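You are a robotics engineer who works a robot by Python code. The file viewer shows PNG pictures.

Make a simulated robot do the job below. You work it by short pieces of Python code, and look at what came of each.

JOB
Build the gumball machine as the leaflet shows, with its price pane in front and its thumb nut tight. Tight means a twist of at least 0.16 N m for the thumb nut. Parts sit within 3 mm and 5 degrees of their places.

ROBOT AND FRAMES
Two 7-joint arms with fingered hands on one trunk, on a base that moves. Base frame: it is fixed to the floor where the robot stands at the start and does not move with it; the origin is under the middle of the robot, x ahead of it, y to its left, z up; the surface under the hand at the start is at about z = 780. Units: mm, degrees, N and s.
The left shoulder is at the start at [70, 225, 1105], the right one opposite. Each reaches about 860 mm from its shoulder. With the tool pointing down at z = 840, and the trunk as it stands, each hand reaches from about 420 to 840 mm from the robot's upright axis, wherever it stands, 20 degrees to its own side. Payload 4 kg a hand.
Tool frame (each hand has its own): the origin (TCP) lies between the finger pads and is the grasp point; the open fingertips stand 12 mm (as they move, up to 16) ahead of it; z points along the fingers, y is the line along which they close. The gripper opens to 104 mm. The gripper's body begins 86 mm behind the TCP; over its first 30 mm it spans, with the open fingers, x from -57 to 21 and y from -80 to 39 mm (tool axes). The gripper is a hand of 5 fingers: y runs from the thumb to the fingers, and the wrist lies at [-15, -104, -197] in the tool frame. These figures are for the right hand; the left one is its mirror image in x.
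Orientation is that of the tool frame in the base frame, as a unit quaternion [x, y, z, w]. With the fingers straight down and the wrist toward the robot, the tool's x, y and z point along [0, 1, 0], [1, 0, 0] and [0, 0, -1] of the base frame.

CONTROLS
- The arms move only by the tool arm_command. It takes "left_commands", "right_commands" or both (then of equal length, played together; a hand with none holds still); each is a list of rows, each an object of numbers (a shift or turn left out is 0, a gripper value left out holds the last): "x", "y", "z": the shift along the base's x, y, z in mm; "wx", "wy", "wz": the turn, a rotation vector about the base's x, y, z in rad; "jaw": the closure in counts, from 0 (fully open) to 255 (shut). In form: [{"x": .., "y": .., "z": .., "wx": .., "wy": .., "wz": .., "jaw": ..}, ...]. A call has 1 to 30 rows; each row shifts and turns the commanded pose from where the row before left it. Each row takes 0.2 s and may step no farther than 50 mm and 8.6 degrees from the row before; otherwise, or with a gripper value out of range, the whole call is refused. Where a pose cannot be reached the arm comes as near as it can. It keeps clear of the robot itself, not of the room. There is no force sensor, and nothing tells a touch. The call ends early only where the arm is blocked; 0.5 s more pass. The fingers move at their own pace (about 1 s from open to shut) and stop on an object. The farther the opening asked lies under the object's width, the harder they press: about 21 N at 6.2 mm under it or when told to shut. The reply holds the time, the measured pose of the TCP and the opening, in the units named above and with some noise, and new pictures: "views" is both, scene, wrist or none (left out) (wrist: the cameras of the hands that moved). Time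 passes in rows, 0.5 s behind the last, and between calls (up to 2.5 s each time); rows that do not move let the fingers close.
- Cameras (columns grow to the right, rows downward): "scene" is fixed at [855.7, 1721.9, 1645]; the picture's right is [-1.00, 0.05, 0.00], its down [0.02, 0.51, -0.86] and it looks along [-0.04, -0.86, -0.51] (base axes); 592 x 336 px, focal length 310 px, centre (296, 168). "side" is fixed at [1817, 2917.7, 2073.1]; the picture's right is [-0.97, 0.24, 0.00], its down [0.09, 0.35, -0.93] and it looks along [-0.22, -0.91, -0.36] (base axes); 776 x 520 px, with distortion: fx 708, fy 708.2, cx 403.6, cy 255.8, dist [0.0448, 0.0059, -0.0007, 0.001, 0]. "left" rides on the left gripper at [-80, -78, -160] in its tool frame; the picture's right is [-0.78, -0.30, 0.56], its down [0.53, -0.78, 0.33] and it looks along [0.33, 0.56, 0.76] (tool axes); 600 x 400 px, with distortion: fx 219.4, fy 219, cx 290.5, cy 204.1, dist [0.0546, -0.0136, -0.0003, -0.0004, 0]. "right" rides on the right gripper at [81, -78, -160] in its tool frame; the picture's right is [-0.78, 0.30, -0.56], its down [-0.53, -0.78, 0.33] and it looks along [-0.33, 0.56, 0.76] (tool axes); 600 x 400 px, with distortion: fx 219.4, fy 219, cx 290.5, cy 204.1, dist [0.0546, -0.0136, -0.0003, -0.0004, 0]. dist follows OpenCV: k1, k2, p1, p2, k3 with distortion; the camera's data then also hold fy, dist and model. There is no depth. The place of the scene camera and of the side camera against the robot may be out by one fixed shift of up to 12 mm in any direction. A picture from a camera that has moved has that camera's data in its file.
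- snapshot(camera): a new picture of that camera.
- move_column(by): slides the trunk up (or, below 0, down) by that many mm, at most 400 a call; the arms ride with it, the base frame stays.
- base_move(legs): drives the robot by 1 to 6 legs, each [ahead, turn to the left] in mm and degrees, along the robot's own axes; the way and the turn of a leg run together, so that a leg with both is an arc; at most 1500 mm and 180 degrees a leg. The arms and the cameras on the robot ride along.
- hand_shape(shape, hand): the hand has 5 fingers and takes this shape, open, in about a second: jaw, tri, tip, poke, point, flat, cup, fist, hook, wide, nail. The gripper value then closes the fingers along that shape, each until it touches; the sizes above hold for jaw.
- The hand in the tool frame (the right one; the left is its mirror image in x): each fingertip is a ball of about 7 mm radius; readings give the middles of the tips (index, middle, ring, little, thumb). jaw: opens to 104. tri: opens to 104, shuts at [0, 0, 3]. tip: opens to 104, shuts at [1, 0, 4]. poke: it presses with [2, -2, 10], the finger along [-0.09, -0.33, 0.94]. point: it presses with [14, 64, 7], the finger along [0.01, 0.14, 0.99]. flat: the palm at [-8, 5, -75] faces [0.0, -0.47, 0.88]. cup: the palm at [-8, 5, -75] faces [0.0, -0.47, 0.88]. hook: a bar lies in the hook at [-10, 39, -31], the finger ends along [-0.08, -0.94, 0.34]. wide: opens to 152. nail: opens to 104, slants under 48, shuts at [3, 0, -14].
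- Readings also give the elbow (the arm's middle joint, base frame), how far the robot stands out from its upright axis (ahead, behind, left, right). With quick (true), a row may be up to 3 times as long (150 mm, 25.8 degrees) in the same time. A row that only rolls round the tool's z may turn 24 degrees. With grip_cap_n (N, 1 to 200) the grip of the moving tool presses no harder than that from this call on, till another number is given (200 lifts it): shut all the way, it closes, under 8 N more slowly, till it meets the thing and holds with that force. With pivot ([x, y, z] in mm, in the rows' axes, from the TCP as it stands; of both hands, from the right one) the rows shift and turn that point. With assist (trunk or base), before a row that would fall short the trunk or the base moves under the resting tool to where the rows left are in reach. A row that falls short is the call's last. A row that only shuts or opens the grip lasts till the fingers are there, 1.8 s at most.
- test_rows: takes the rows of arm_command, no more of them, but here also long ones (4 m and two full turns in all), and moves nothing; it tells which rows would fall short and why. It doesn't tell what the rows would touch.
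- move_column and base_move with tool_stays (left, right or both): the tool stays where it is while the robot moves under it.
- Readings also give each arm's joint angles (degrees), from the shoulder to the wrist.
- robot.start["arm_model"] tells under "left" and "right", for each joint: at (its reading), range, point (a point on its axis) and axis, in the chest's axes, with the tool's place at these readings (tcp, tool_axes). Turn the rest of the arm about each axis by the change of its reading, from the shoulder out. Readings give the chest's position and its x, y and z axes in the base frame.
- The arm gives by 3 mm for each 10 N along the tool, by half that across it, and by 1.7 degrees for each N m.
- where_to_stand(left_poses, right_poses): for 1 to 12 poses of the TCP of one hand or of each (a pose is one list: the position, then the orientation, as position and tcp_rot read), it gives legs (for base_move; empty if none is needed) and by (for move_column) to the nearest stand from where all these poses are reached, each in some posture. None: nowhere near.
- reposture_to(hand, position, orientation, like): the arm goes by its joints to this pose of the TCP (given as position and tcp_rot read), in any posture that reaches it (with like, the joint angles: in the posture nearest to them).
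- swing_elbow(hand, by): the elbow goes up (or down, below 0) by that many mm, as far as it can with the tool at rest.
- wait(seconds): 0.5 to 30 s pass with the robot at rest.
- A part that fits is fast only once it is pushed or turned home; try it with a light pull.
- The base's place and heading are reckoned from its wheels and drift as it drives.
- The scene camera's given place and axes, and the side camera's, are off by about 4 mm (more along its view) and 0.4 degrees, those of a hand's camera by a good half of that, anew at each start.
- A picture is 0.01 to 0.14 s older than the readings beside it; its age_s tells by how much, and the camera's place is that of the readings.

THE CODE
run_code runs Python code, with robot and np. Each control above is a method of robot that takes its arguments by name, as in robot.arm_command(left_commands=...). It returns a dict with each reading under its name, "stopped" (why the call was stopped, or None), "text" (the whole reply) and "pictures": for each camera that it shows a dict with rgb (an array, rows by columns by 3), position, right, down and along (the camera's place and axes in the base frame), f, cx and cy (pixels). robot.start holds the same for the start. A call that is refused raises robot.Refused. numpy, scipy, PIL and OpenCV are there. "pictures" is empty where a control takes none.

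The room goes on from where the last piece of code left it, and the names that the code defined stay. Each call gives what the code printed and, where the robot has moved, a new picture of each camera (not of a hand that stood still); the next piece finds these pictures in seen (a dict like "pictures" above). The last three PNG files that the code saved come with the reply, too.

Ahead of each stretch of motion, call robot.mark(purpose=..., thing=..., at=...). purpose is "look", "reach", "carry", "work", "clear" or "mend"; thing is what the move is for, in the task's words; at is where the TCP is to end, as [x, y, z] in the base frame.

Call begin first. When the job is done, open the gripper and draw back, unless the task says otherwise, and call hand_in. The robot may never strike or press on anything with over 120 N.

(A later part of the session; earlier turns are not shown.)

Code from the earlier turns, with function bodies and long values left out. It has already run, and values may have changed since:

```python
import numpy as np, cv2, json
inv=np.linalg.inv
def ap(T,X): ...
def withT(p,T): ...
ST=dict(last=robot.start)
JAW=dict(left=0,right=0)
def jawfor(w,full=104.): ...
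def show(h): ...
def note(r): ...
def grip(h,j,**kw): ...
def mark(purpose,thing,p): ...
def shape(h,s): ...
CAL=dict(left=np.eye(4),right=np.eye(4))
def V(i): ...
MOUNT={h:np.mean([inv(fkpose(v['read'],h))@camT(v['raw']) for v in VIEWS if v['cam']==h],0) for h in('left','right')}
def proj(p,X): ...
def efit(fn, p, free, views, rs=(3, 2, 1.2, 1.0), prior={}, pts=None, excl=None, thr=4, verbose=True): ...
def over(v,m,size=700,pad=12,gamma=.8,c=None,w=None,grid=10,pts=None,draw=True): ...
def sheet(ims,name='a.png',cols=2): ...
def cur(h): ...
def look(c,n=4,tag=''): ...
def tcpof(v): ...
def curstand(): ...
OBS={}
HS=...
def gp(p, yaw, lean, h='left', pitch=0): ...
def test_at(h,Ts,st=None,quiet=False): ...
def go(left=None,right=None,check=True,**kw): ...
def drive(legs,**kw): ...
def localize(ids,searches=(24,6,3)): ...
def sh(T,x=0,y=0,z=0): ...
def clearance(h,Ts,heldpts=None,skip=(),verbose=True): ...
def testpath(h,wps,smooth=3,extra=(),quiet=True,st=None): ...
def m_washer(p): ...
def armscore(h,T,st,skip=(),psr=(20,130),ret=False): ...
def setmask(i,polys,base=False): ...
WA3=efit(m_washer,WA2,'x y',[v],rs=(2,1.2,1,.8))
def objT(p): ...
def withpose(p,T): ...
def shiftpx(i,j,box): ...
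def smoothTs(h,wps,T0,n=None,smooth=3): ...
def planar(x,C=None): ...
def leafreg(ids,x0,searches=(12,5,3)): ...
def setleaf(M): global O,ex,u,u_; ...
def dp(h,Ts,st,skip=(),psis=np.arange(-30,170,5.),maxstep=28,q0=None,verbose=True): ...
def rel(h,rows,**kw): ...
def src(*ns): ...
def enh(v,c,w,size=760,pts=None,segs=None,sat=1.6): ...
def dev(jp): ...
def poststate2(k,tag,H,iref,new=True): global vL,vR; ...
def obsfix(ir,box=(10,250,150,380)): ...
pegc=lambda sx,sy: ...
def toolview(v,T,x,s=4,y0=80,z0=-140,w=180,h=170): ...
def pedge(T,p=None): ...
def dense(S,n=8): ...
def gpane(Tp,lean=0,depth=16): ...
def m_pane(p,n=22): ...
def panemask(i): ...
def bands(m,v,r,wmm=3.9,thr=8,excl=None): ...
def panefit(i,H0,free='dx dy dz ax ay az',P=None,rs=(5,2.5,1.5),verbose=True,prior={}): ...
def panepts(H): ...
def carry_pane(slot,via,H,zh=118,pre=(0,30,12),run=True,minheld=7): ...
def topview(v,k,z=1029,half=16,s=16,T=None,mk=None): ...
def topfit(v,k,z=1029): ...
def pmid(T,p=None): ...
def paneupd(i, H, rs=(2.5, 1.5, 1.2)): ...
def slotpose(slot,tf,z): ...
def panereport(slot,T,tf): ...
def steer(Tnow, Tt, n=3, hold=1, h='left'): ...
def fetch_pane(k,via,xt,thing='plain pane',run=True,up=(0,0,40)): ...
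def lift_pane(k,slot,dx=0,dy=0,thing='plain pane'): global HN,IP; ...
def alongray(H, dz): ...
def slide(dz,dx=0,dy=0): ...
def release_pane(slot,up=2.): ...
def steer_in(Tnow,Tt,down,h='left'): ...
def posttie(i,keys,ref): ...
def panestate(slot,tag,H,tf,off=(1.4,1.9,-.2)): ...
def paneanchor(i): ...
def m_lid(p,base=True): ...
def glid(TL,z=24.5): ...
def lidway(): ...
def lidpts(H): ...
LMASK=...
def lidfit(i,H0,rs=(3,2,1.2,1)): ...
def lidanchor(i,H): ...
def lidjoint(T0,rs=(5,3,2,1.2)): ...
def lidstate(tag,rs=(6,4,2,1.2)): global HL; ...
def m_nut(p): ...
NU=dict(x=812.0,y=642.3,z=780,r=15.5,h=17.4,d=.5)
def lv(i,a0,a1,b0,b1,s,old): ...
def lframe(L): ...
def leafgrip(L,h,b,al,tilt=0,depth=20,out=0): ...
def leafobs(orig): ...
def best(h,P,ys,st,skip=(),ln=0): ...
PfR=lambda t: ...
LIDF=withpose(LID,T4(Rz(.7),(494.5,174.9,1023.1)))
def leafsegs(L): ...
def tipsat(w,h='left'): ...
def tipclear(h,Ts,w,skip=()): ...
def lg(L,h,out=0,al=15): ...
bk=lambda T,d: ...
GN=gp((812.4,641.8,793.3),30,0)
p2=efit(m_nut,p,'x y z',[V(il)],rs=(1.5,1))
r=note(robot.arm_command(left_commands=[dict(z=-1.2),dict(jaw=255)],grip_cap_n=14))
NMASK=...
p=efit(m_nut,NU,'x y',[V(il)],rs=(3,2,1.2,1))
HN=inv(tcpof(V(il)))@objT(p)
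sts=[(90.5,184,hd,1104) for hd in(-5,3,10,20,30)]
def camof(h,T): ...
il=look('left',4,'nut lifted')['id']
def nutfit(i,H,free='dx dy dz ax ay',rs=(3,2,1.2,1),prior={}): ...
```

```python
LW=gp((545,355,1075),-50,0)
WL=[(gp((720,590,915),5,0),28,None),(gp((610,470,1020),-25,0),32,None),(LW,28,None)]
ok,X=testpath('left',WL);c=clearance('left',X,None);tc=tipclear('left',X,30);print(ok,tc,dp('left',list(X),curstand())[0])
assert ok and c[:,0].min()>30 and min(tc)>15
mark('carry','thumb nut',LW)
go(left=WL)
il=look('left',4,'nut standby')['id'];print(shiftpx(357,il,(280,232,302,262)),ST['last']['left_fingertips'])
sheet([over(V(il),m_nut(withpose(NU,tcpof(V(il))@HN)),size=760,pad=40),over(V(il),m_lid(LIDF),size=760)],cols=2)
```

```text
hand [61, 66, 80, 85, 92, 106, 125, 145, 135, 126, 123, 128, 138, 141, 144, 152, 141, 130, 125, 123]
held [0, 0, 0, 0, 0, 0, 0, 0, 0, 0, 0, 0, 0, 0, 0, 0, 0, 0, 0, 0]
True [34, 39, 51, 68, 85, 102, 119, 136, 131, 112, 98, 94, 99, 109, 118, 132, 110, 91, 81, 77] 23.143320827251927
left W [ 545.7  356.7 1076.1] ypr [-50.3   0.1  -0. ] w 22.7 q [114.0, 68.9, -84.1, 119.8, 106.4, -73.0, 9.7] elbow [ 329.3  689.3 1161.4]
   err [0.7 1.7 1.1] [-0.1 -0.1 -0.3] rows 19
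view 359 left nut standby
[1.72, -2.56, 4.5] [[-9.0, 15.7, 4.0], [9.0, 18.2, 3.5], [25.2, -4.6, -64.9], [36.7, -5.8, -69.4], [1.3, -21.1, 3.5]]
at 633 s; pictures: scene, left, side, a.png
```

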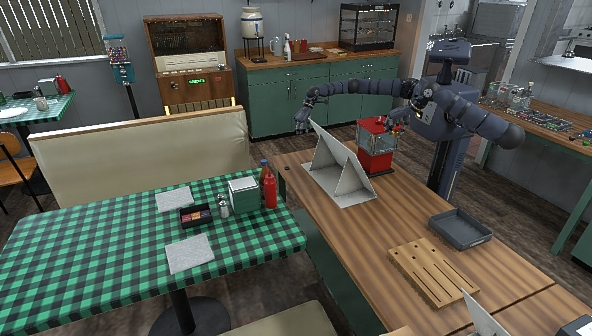

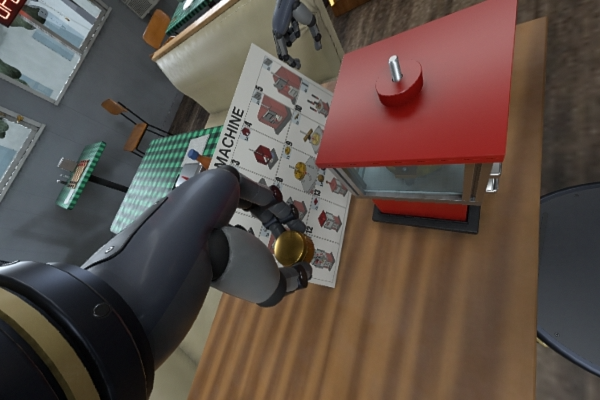

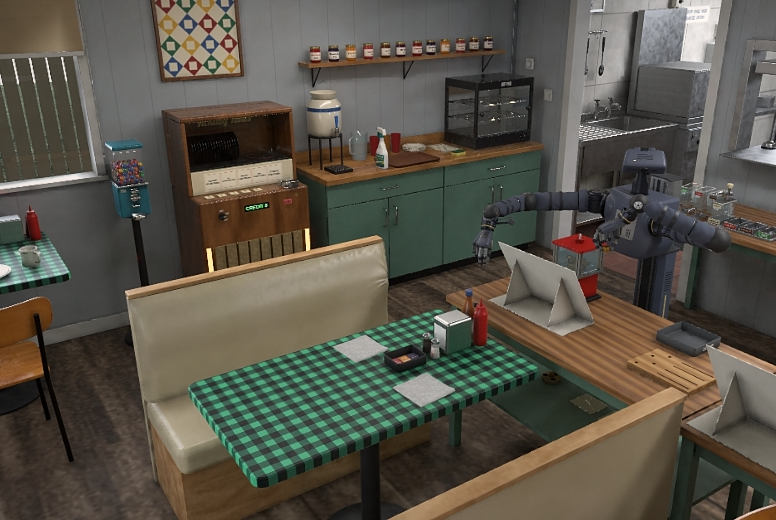

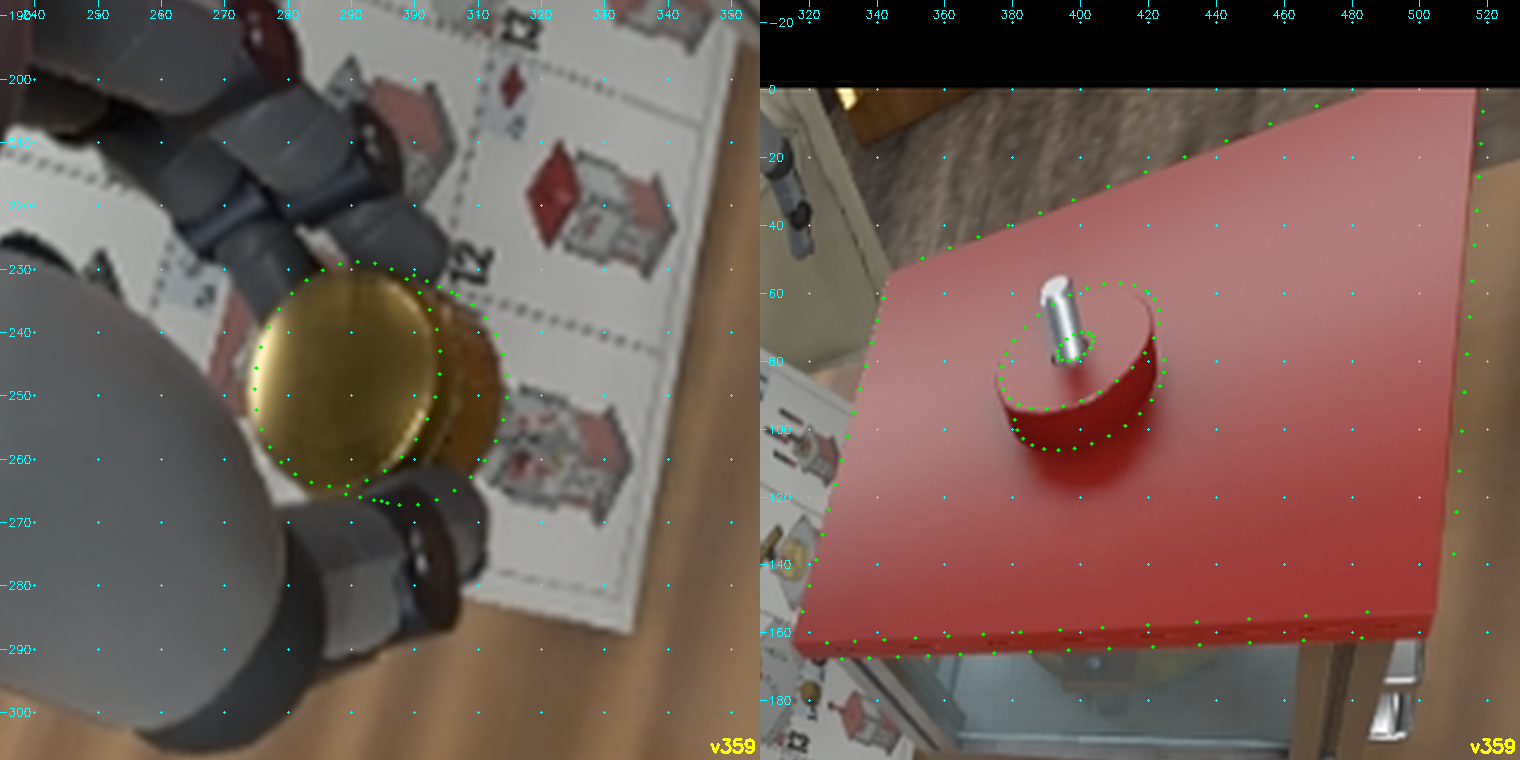

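```python
setmask(359,[NMASK])
setleaf(np.eye(4));XL=leafreg([355,359],[0,0,0],searches=(6,3));setleaf(planar(XL))
w=efit(m_washer,WA3,'x y r h ri',[V(i) for i in(355,351,353)],rs=(3,2,1.2,1))
for i in(355,351,353):
    efit(m_washer,w,'x y r h ri',[V(i)],rs=(2,1.2,1))
sheet([over(V(i),m_washer(w),size=500) for i in(355,351,353)],cols=3)
st30=(90.5,184,30,1104)
GW=gp((913.6,1.2,773.5),45,0,'right')
Xs=smoothTs('right',[(sh(GW,z=55),25,None),(GW,10,None)],cur('right'))
print(dp('right',list(Xs),st30,skip=('bench',)))
clearance('right',Xs,None)
test_at('right',[cur('right')]+list(Xs[1:]),st30)
test_at('left',[cur('left')],st30)
```

```text
[-0.4 -0.4 -0.4] [56, 270] 0.1
[-0.4 -0.4 -0.4] [59, 269] 0.1
x=917.62(0.15) y=5.02(0.11) r=14.03(0.07) h=8.08(0.29) ri=4.00(0.16)
   n/medres: [(355, 72, 0.49), (351, 73, 0.11), (353, 73, 0.12)]
x=915.49(0.29) y=4.29(0.15) r=13.75(0.12) h=8.66(0.39) ri=3.79(0.19)
   n/medres: [(355, 72, 0.1)]
x=917.39(0.22) y=4.88(0.17) r=13.91(0.10) h=8.68(0.42) ri=4.06(0.19)
   n/medres: [(351, 73, 0.12)]
x=917.68(0.21) y=4.90(0.16) r=13.91(0.10) h=8.77(0.39) ri=4.11(0.16)
   n/medres: [(353, 73, 0.07)]
(np.float64(26.608290771615632), [([40, 105, -51, 93, 109, -43, -12], 105, 42), ([37, 104, -48, 92, 109, -43, -13], 105, 43), ([42, 99, -50, 89, 105, -46, -13], 100, 48), ([48, 93, -53, 86, 101, -49, -14], 95, 53), ([34, 88, -36, 81, 98, -52, -16], 90, 59), ([42, 82, -41, 77, 95, -55, -18], 85, 57), ([55, 78, -54, 72, 96, -54, -22], 85, 47), ([62, 74, -62, 66, 98, -54, -26], 85, 39), ([67, 69, -67, 59, 101, -54, -31], 85, 35), ([69, 65, -70, 52, 103, -54, -36], 85, 30), ([74, 63, -79, 48, 109, -52, -40], 90, 26), ([72, 62, -78, 47, 110, -51, -41], 90, 26), ([71, 61, -77, 46, 110, -51, -42], 90, 27), ([69, 61, -76, 45, 110, -50, -43], 90, 27), ([68, 60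, -75, 44, 111, -50, -44], 90, 27), ([67, 59, -74, 43, 111, -49, -45], 90, 26), ([66, 59, -74, 42, 111, -49, -45], 90, 26)])
hand [77, 75, 70, 66, 57, 35, 13, -9, -25, -7, 5, 10, 15, 20, 25, 24, 22]
held [0, 0, 0, 0, 0, 0, 0, 0, 0, 0, 0, 0, 0, 0, 0, 0, 0]
right every row is in reach
left every row is in reach
at 633 s; pictures: scene, side, a.png
```

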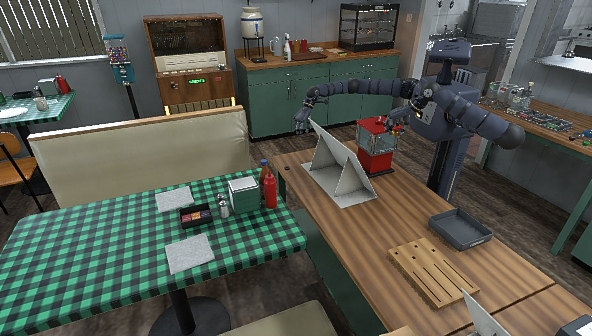

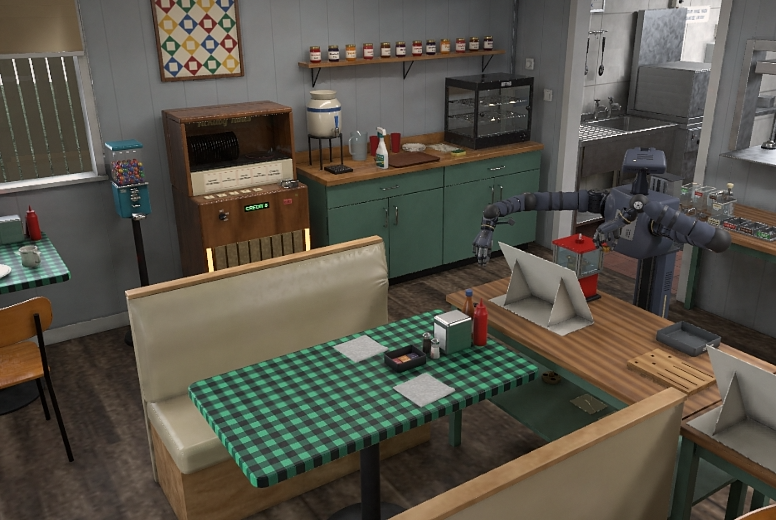

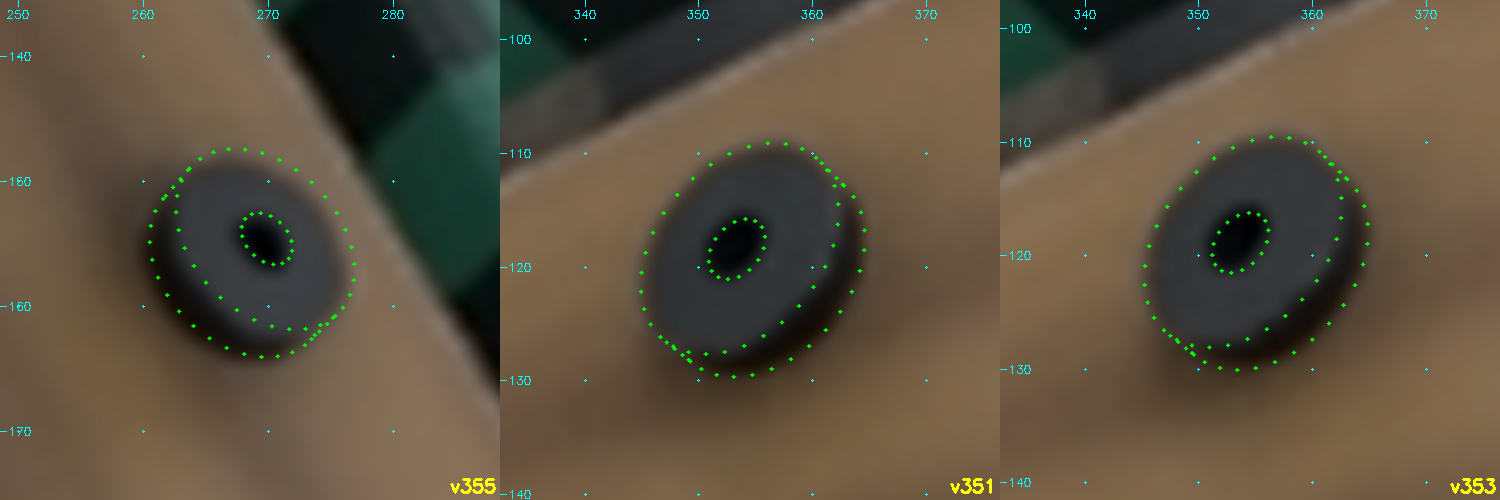

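```python
WA4=dict(w,x=916.5,y=4.6,r=13.9,h=8.5,ri=4.1)
print(HS)
for hd in(30,35,40):
    st=(90.5,184,hd,1104)
    print(hd,'left',int(armscore('left',cur('left'),st,psr=(-10,160))))
    for y in(45,52,60,68):
        T=gp((916.5,4.6,773.5),y,0,'right')
        print('   ',y,[int(armscore('right',sh(T,z=z),st,skip=('bench',),psr=(-10,160))) for z in(0,40)],clearance('right',[sh(T,z=z) for z in(0,20,40,60)],None,skip=('bench',),verbose=False)[:,0].round())
```

```text
[[ -15. -104. -197.   42.]
 [ -15.  -72. -155.   38.]
 [ -15.  -45. -120.   29.]
 [   0.  -15.  -90.   23.]
 [ -35.  -15.  -92.   23.]
 [   8.   12.  -68.   14.]
 [ -12.   14.  -68.   14.]
 [ -45.   10.  -72.   13.]
 [   2.  -34.  -75.   17.]
 [   0.  -38.  -47.   13.]
 [ -30.   10.  -40.   12.]
 [ -43.    8.  -48.   11.]
 [  84.  -83. -167.   26.]
 [  62.  -82. -166.   12.]
 [  35.  -80. -162.   12.]]
30 left 37
    45 [23, 24] [32. 22. 12.  2.]
    52 [16, 21] [32. 22. 12.  2.]
    60 [4, 12] [37. 27. 17.  8.]
    68 [-99, -99] [46. 37. 28. 21.]
35 left 31
    45 [25, 25] [32. 22. 12.  2.]
    52 [22, 25] [32. 22. 12.  2.]
    60 [14, 18] [37. 27. 17.  8.]
    68 [-99, 7] [46. 37. 28. 21.]
40 left 24
    45 [25, 25] [32. 22. 12.  2.]
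    52 [26, 29] [32. 22. 12.  2.]
    60 [18, 22] [37. 27. 17.  8.]
    68 [7, 14] [46. 37. 28. 21.]
at 633 s; pictures: none, as the robot has not moved
```

```python
st35=(90.5,184,35,1104)
GW=gp((916.5,4.6,773.5),50,0,'right')
WR=[(gp((875,-90,850),47,0,'right'),25,jawfor(40)),(sh(GW,y=-30,z=32),20,None),(sh(GW,z=26),12,None)]
Xs=smoothTs('right',WR,cur('right'));c=clearance('right',Xs,None);print(dp('right',list(Xs)+[GW],st35,skip=('bench',))[0])
ok=test_at('right',list(Xs)+[GW],st35) and test_at('left',[cur('left')],st35)
assert ok and c[:,0].min()>14
mark('reach','washer',sh(GW,z=26))
shape('right','nail')
drive([[0,40]],tool_stays='both')
il=look('left',4,'turned 35')['id'];ir=look('right',4,'turned 35')['id'];setmask(il,[NMASK])
localize([il,ir])
for h in('left','right'): show(h)
print(ST['last']['left_fingertips'])
```

```text
hand [77, 77, 79, 86, 75, 64, 57, 49, 37, 27, 21, 20, 19, 18, 19, 19]
held [0, 0, 0, 0, 0, 0, 0, 0, 0, 0, 0, 0, 0, 0, 0, 0]
25.658831797783066
right every row is in reach
left every row is in reach
right nail 96.3 [[0.5, 56.1, 3.1], [-8.9, -2.3, -43.0], [-25.5, -6.7, -55.5], [-35.5, -7.7, -62.6], [-0.2, -57.7, 2.6]]
time_s: 640.3
 ['trunk travel left (down, up): [-593.0, 347.0]', 'robot x, y, heading: [30.4, 198.0, 55.1]', 'stands out: [536.0, 270.0, 339.0, 696.0]']
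stand [  91.3  181.4   35.1 1097.7]
view 360 left turned 35
view 361 right turned 35
shift [0.25, -3.35, -0.61] +- [0.5, 0.57, 0.06] n [261, 57] med 0.02 fix [[0.08, -0.19, -0.84, 0.03, 0.01, -0.0], [0.22, -0.36, -0.02, 0.0, -0.0, 0.01]] stand [  91.6  182.3   34.5 1097.7]
left W [ 547.6  351.8 1075.3] ypr [-50.6   0.1   0. ] w 22.4 q [107.6, 11.9, -82.4, 83.9, 112.9, -66.1, -10.8] elbow [ 254.9  624.8 1196.1]
right W [ 766.6 -120.5  914.3] ypr [29.  -0.2  0. ] w 101.9 q [81.7, 108.8, -82.3, 94.9, 98.8, -53.2, -10.3] elbow [ 387.7 -275.6 1114. ]
[[-9.2, 16.2, 3.8], [9.0, 18.2, 3.5], [25.2, -4.6, -64.9], [36.7, -5.8, -69.4], [-0.4, -21.0, 3.2]]
at 640 s; pictures: scene, right, side
```

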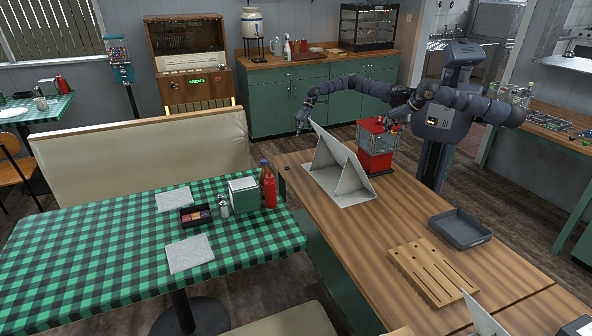

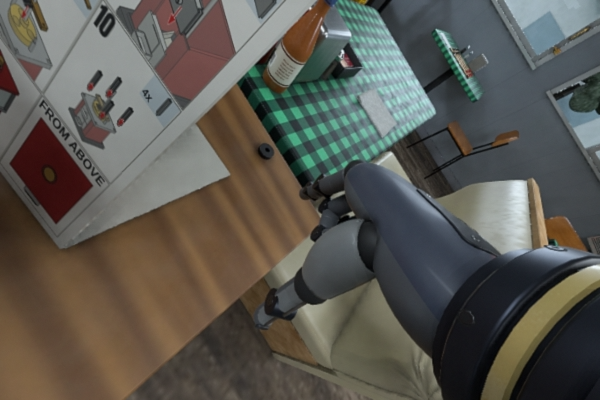

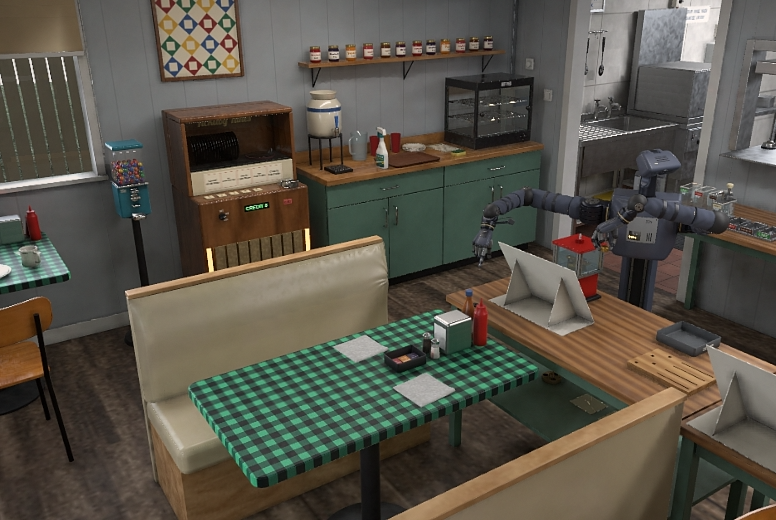

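```python
efit(m_washer,WA4,'x y',[V(ir)],rs=(3,2,1.2,1))
WR=[(gp((875,-90,850),47,0,'right'),25,jawfor(39)),(sh(GW,y=-30,z=32),20,None),(sh(GW,z=26),12,None)]
ok,Xs=testpath('right',WR,extra=[GW]);c=clearance('right',Xs,None);assert ok and c[:,0].min()>14
mark('reach','washer',GW)
go(right=WR,hold=1)
ir=look('right',4,'washer hover')['id'];print(ST['last']['right_fingertips'],ST['last']['right_gripper_width'])
w=efit(m_washer,WA4,'x y',[V(ir)],rs=(4,2,1.2,1));w2=efit(m_washer,w,'x y r h ri',[V(ir)],rs=(1.2,1))
sheet([over(V(ir),m_washer(w),size=760,pad=50)],cols=1)
```

```text
x=915.93(0.14) y=5.50(0.11)
   n/medres: [(361, 73, 0.09)]
hand [83, 83, 84, 89, 78, 66, 58, 50, 38, 28, 21, 20, 19, 18, 19, 19]
held [0, 0, 0, 0, 0, 0, 0, 0, 0, 0, 0, 0, 0, 0, 0, 0]
right W [916.9   5.4 800.4] ypr [49.8 -0.2  0.1] w 40.4 q [77.8, 67.6, -92.1, 46.1, 124.4, -50.1, -50.6] elbow [ 562.8 -128.4 1065.7]
   err [0.4 0.8 0.9] [-0.1  0.2 -0.2] rows 16
view 362 right washer hover
[[0.2, 27.3, -14.5], [-9.0, -3.6, -46.3], [-24.8, -6.5, -54.4], [-35.5, -7.7, -62.6], [1.6, -26.9, -15.3]] 40.4
x=916.49(0.09) y=5.22(0.09)
   n/medres: [(362, 59, 0.21)]
x=916.09(0.18) y=5.12(0.08) r=13.80(0.10) h=9.41(0.28) ri=4.36(0.10)
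   n/medres: [(362, 59, 0.11)]
at 644 s; pictures: scene, right, side, a.png
```

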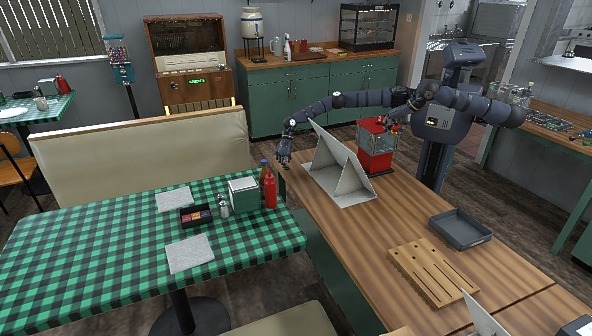

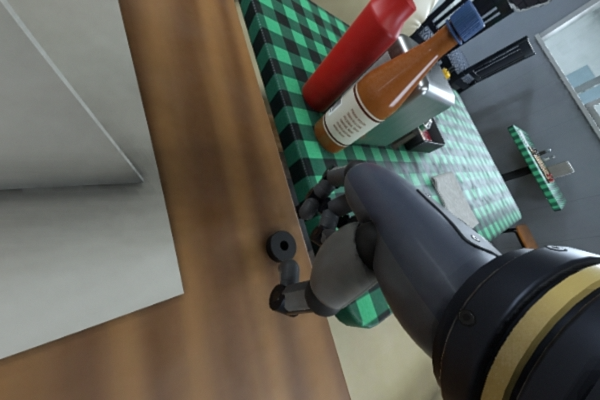

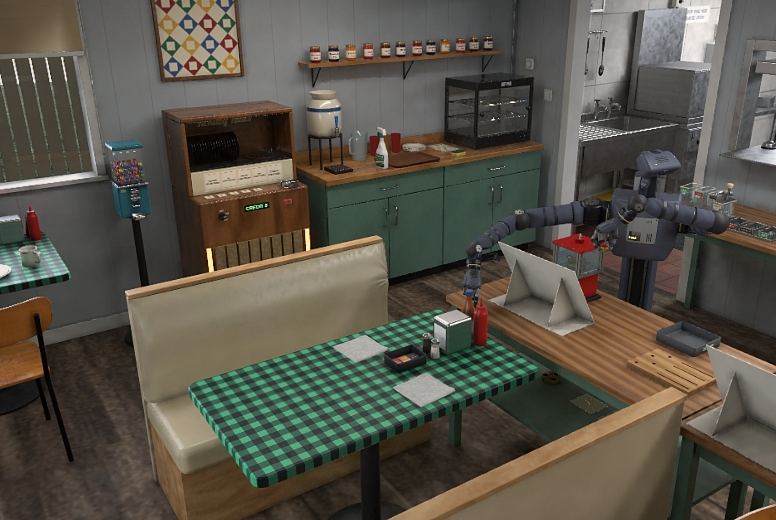

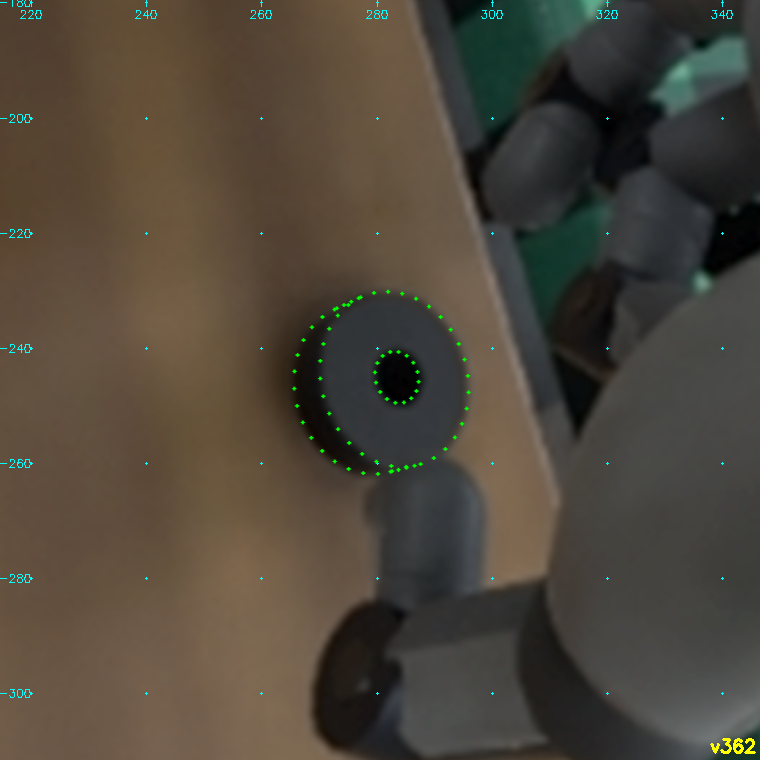

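```python
WA4.update(x=916.3,y=5.2,r=13.85,h=9.2,ri=4.3)
GW=gp((917.3,4.3,772.5),50,0,'right')
mark('reach','washer',GW)
go(right=[(sh(GW,z=8),10,None),(GW,4,None)],hold=1)
ir=look('right',4,'washer straddle')['id'];tp=np.array(ST['last']['right_fingertips']);print(tp[[0,4]],ap(cur('right'),tp[[0,4]]))
w=efit(m_washer,WA4,'x y',[V(ir)],rs=(3,2,1.2,1));w2=efit(m_washer,w,'x y z',[V(ir)],rs=(1.2,1));print(ap(inv(tcpof(V(ir))),[w['x'],w['y'],w['z']]))
sheet([over(V(ir),m_washer(w),size=760,pad=40),enh(V(ir),(295,245),110)],cols=2)
```

```text
right W [918.    5.8 773.8] ypr [50.1  0.6 -0. ] w 40.5 q [72.8, 65.8, -89.8, 43.0, 127.9, -48.1, -55.1] elbow [ 565.5 -119.3 1051.4]
   err [0.7 1.5 1.3] [ 0.4 -0.4  0.1] rows 7
view 363 right washer straddle
[[  0.2  27.3 -14.5]
 [  1.6 -26.9 -15.3]] [[935.3  26.7 788.6]
 [899.4 -13.9 788.9]]
x=917.13(0.09) y=6.17(0.08)
   n/medres: [(363, 58, 0.17)]
x=916.17(0.66) y=6.02(0.12) z=781.34(0.92)
   n/medres: [(363, 56, 0.18)]
[ 0.9 -0.2 -6.2]
at 646 s; pictures: scene, right, side, a.png
```

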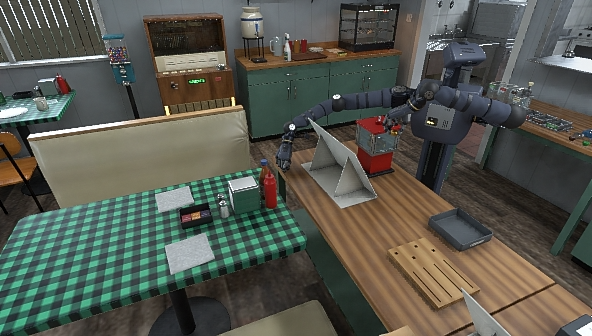

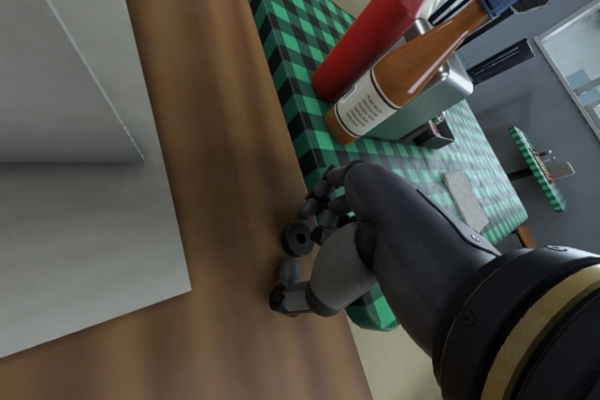

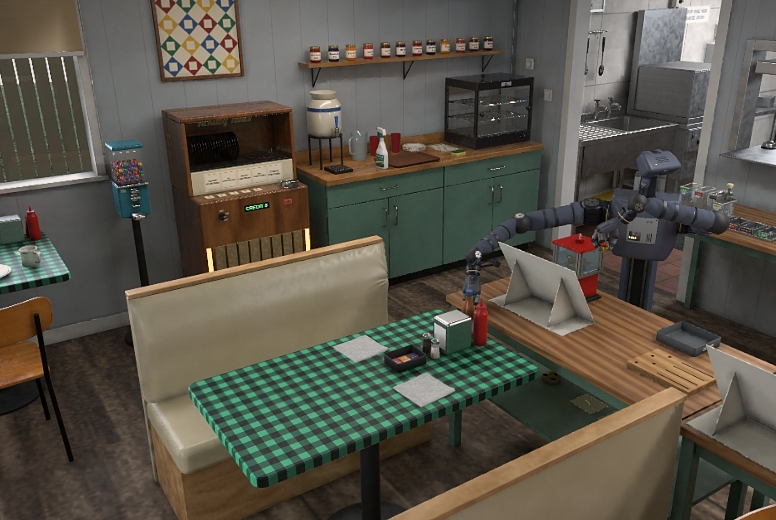

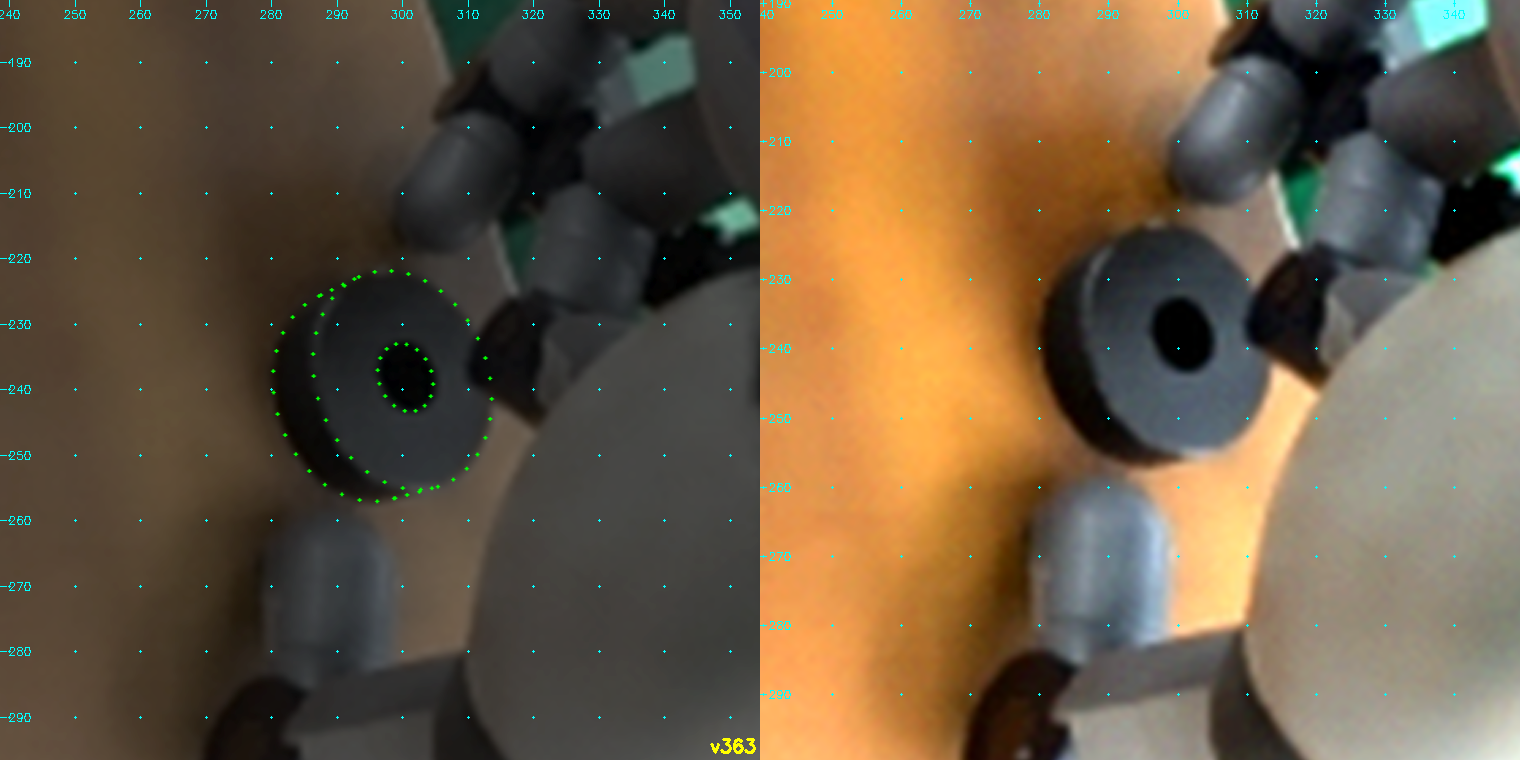

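```python
grip('right',255,grip_cap_n=5)
ir=look('right',4,'washer gripped')['id'];tp=np.array(ST['last']['right_fingertips']);print(tp[[0,4]],ap(cur('right'),tp[[0,4]]))
w=efit(m_washer,dict(WA4,x=917.1,y=6.2),'x y',[V(ir)],rs=(3,2,1.2,1));w2=efit(m_washer,w,'x y z',[V(ir)],rs=(1.2,1));print(ap(inv(tcpof(V(ir))),[w['x'],w['y'],w['z']]))
sheet([over(V(ir),m_washer(w),size=760,pad=40),enh(V(ir),(295,245),110)],cols=2)
```

```text
right W [917.1   5.5 772.5] ypr [50.1  0.3 -0.1] w 25.9 q [72.8, 65.8, -89.9, 43.0, 127.8, -48.2, -55.0] elbow [ 565.5 -119.3 1051.4]
   tips [[3.0, 18.2, -14.7], [-8.6, -4.7, -48.4], [-25.0, -6.6, -56.4], [-35.5, -7.7, -62.6], [1.8, -20.7, -14.6]]
view 364 right washer gripped
[[  3.   18.2 -14.7]
 [  1.8 -20.7 -14.6]] [[926.4  21.3 787.3]
 [902.3  -9.3 787. ]]
x=915.55(0.10) y=5.07(0.13)
   n/medres: [(364, 36, 0.21)]
x=913.61(0.92) y=4.87(0.14) z=782.70(1.22)
   n/medres: [(364, 36, 0.15)]
[ 0.9 -1.3 -7.5]
at 647 s; pictures: scene, right, side, a.png
```

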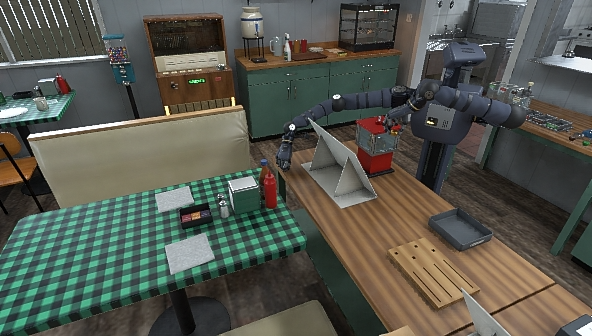

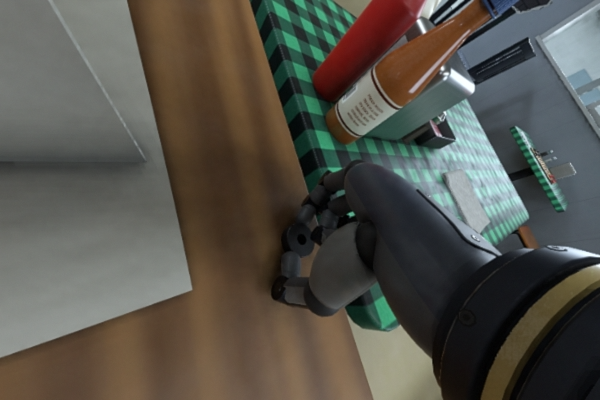

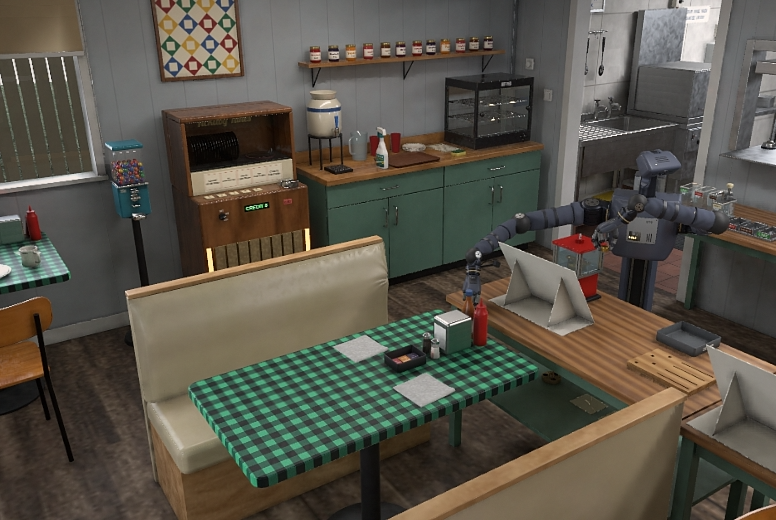

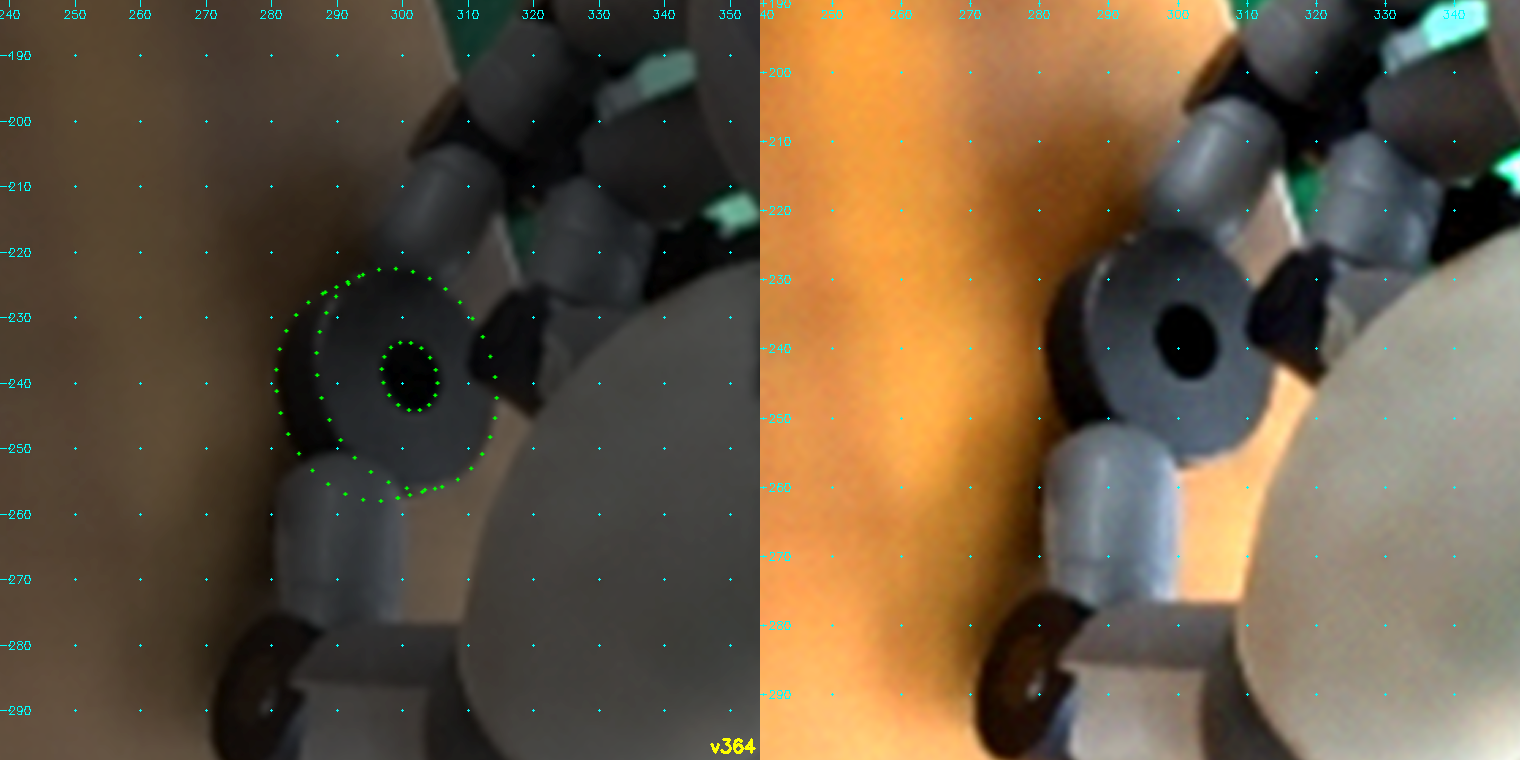

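```python
HW=inv(tcpof(V(364)))@objT(w)
mark('carry','washer',sh(cur('right'),z=16))
rel('right',[(0,0,8),(0,0,8)])
ir=look('right',4,'washer lifted')['id'];tp=np.array(ST['last']['right_fingertips']);print(tp[[0,4]])
WMASK=[(600,400),(600,240),(500,250),(400,175),(350,155),(310,180),(298,205),(294,222),(300,224),(309,226),(309,243),(318,248),(306,262),(300,256),(297,251),(288,249),(280,254),(268,290),(272,305),(320,320),(370,320),(430,360),(430,400)]
def washfit(i,H,free='dx dy dz ax ay',rs=(3,2,1.2,1),prior={}):
    setmask(i,[WMASK]);Tt=tcpof(V(i));q=efit(m_washer,withpose(WA4,Tt@H),free,[V(i)],rs=rs,prior=prior,thr=2);T=objT(q);H=inv(Tt)@T
    print('washer',T[:3,3],'axis',T[:3,2].round(3).tolist(),'in tool',H[:3,3],'tilt',np.degrees(H[:2,2]));return H
H0=washfit(364,HW);H1=washfit(ir,HW);print(shiftpx(364,ir,(290,228,309,250)))
sheet([over(V(ir),m_washer(withpose(WA4,tcpof(V(ir))@HW)),size=760,pad=40),enh(V(ir),(295,245),110)],cols=2)
```

```text
right W [917.7   3.4 789.2] ypr [50.1  0.2 -0.1] w 22.0 q [74.9, 67.1, -89.9, 44.8, 125.5, -49.4, -52.9] elbow [ 559.8 -126.6 1059.9]
view 365 right washer lifted
[[  2.8  18.5 -12.8]
 [  1.8 -19.8 -14.3]]
dx=0.26(0.75) dy=-0.10(0.30) dz=0.07(0.98) ax=-2.40(1.79) ay=-1.48(1.21)
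   n/medres: [(364, 47, 0.2)]
washer [915.8   5.  780.1] axis [-0.026, 0.042, 0.999] in tool [ 0.6 -1.2 -7.5] tilt [2.6 1.2]
dx=0.15(0.65) dy=0.32(0.18) dz=-1.05(0.84) ax=-0.81(1.11) ay=2.32(0.90)
   n/medres: [(365, 49, 0.14)]
washer [916.3   3.3 795.6] axis [0.04, 0.015, 0.999] in tool [ 1.  -0.9 -6.4] tilt [-1.3  2.4]
[0.23, -0.12, -0.38]
at 648 s; pictures: scene, right, side, a.png
```

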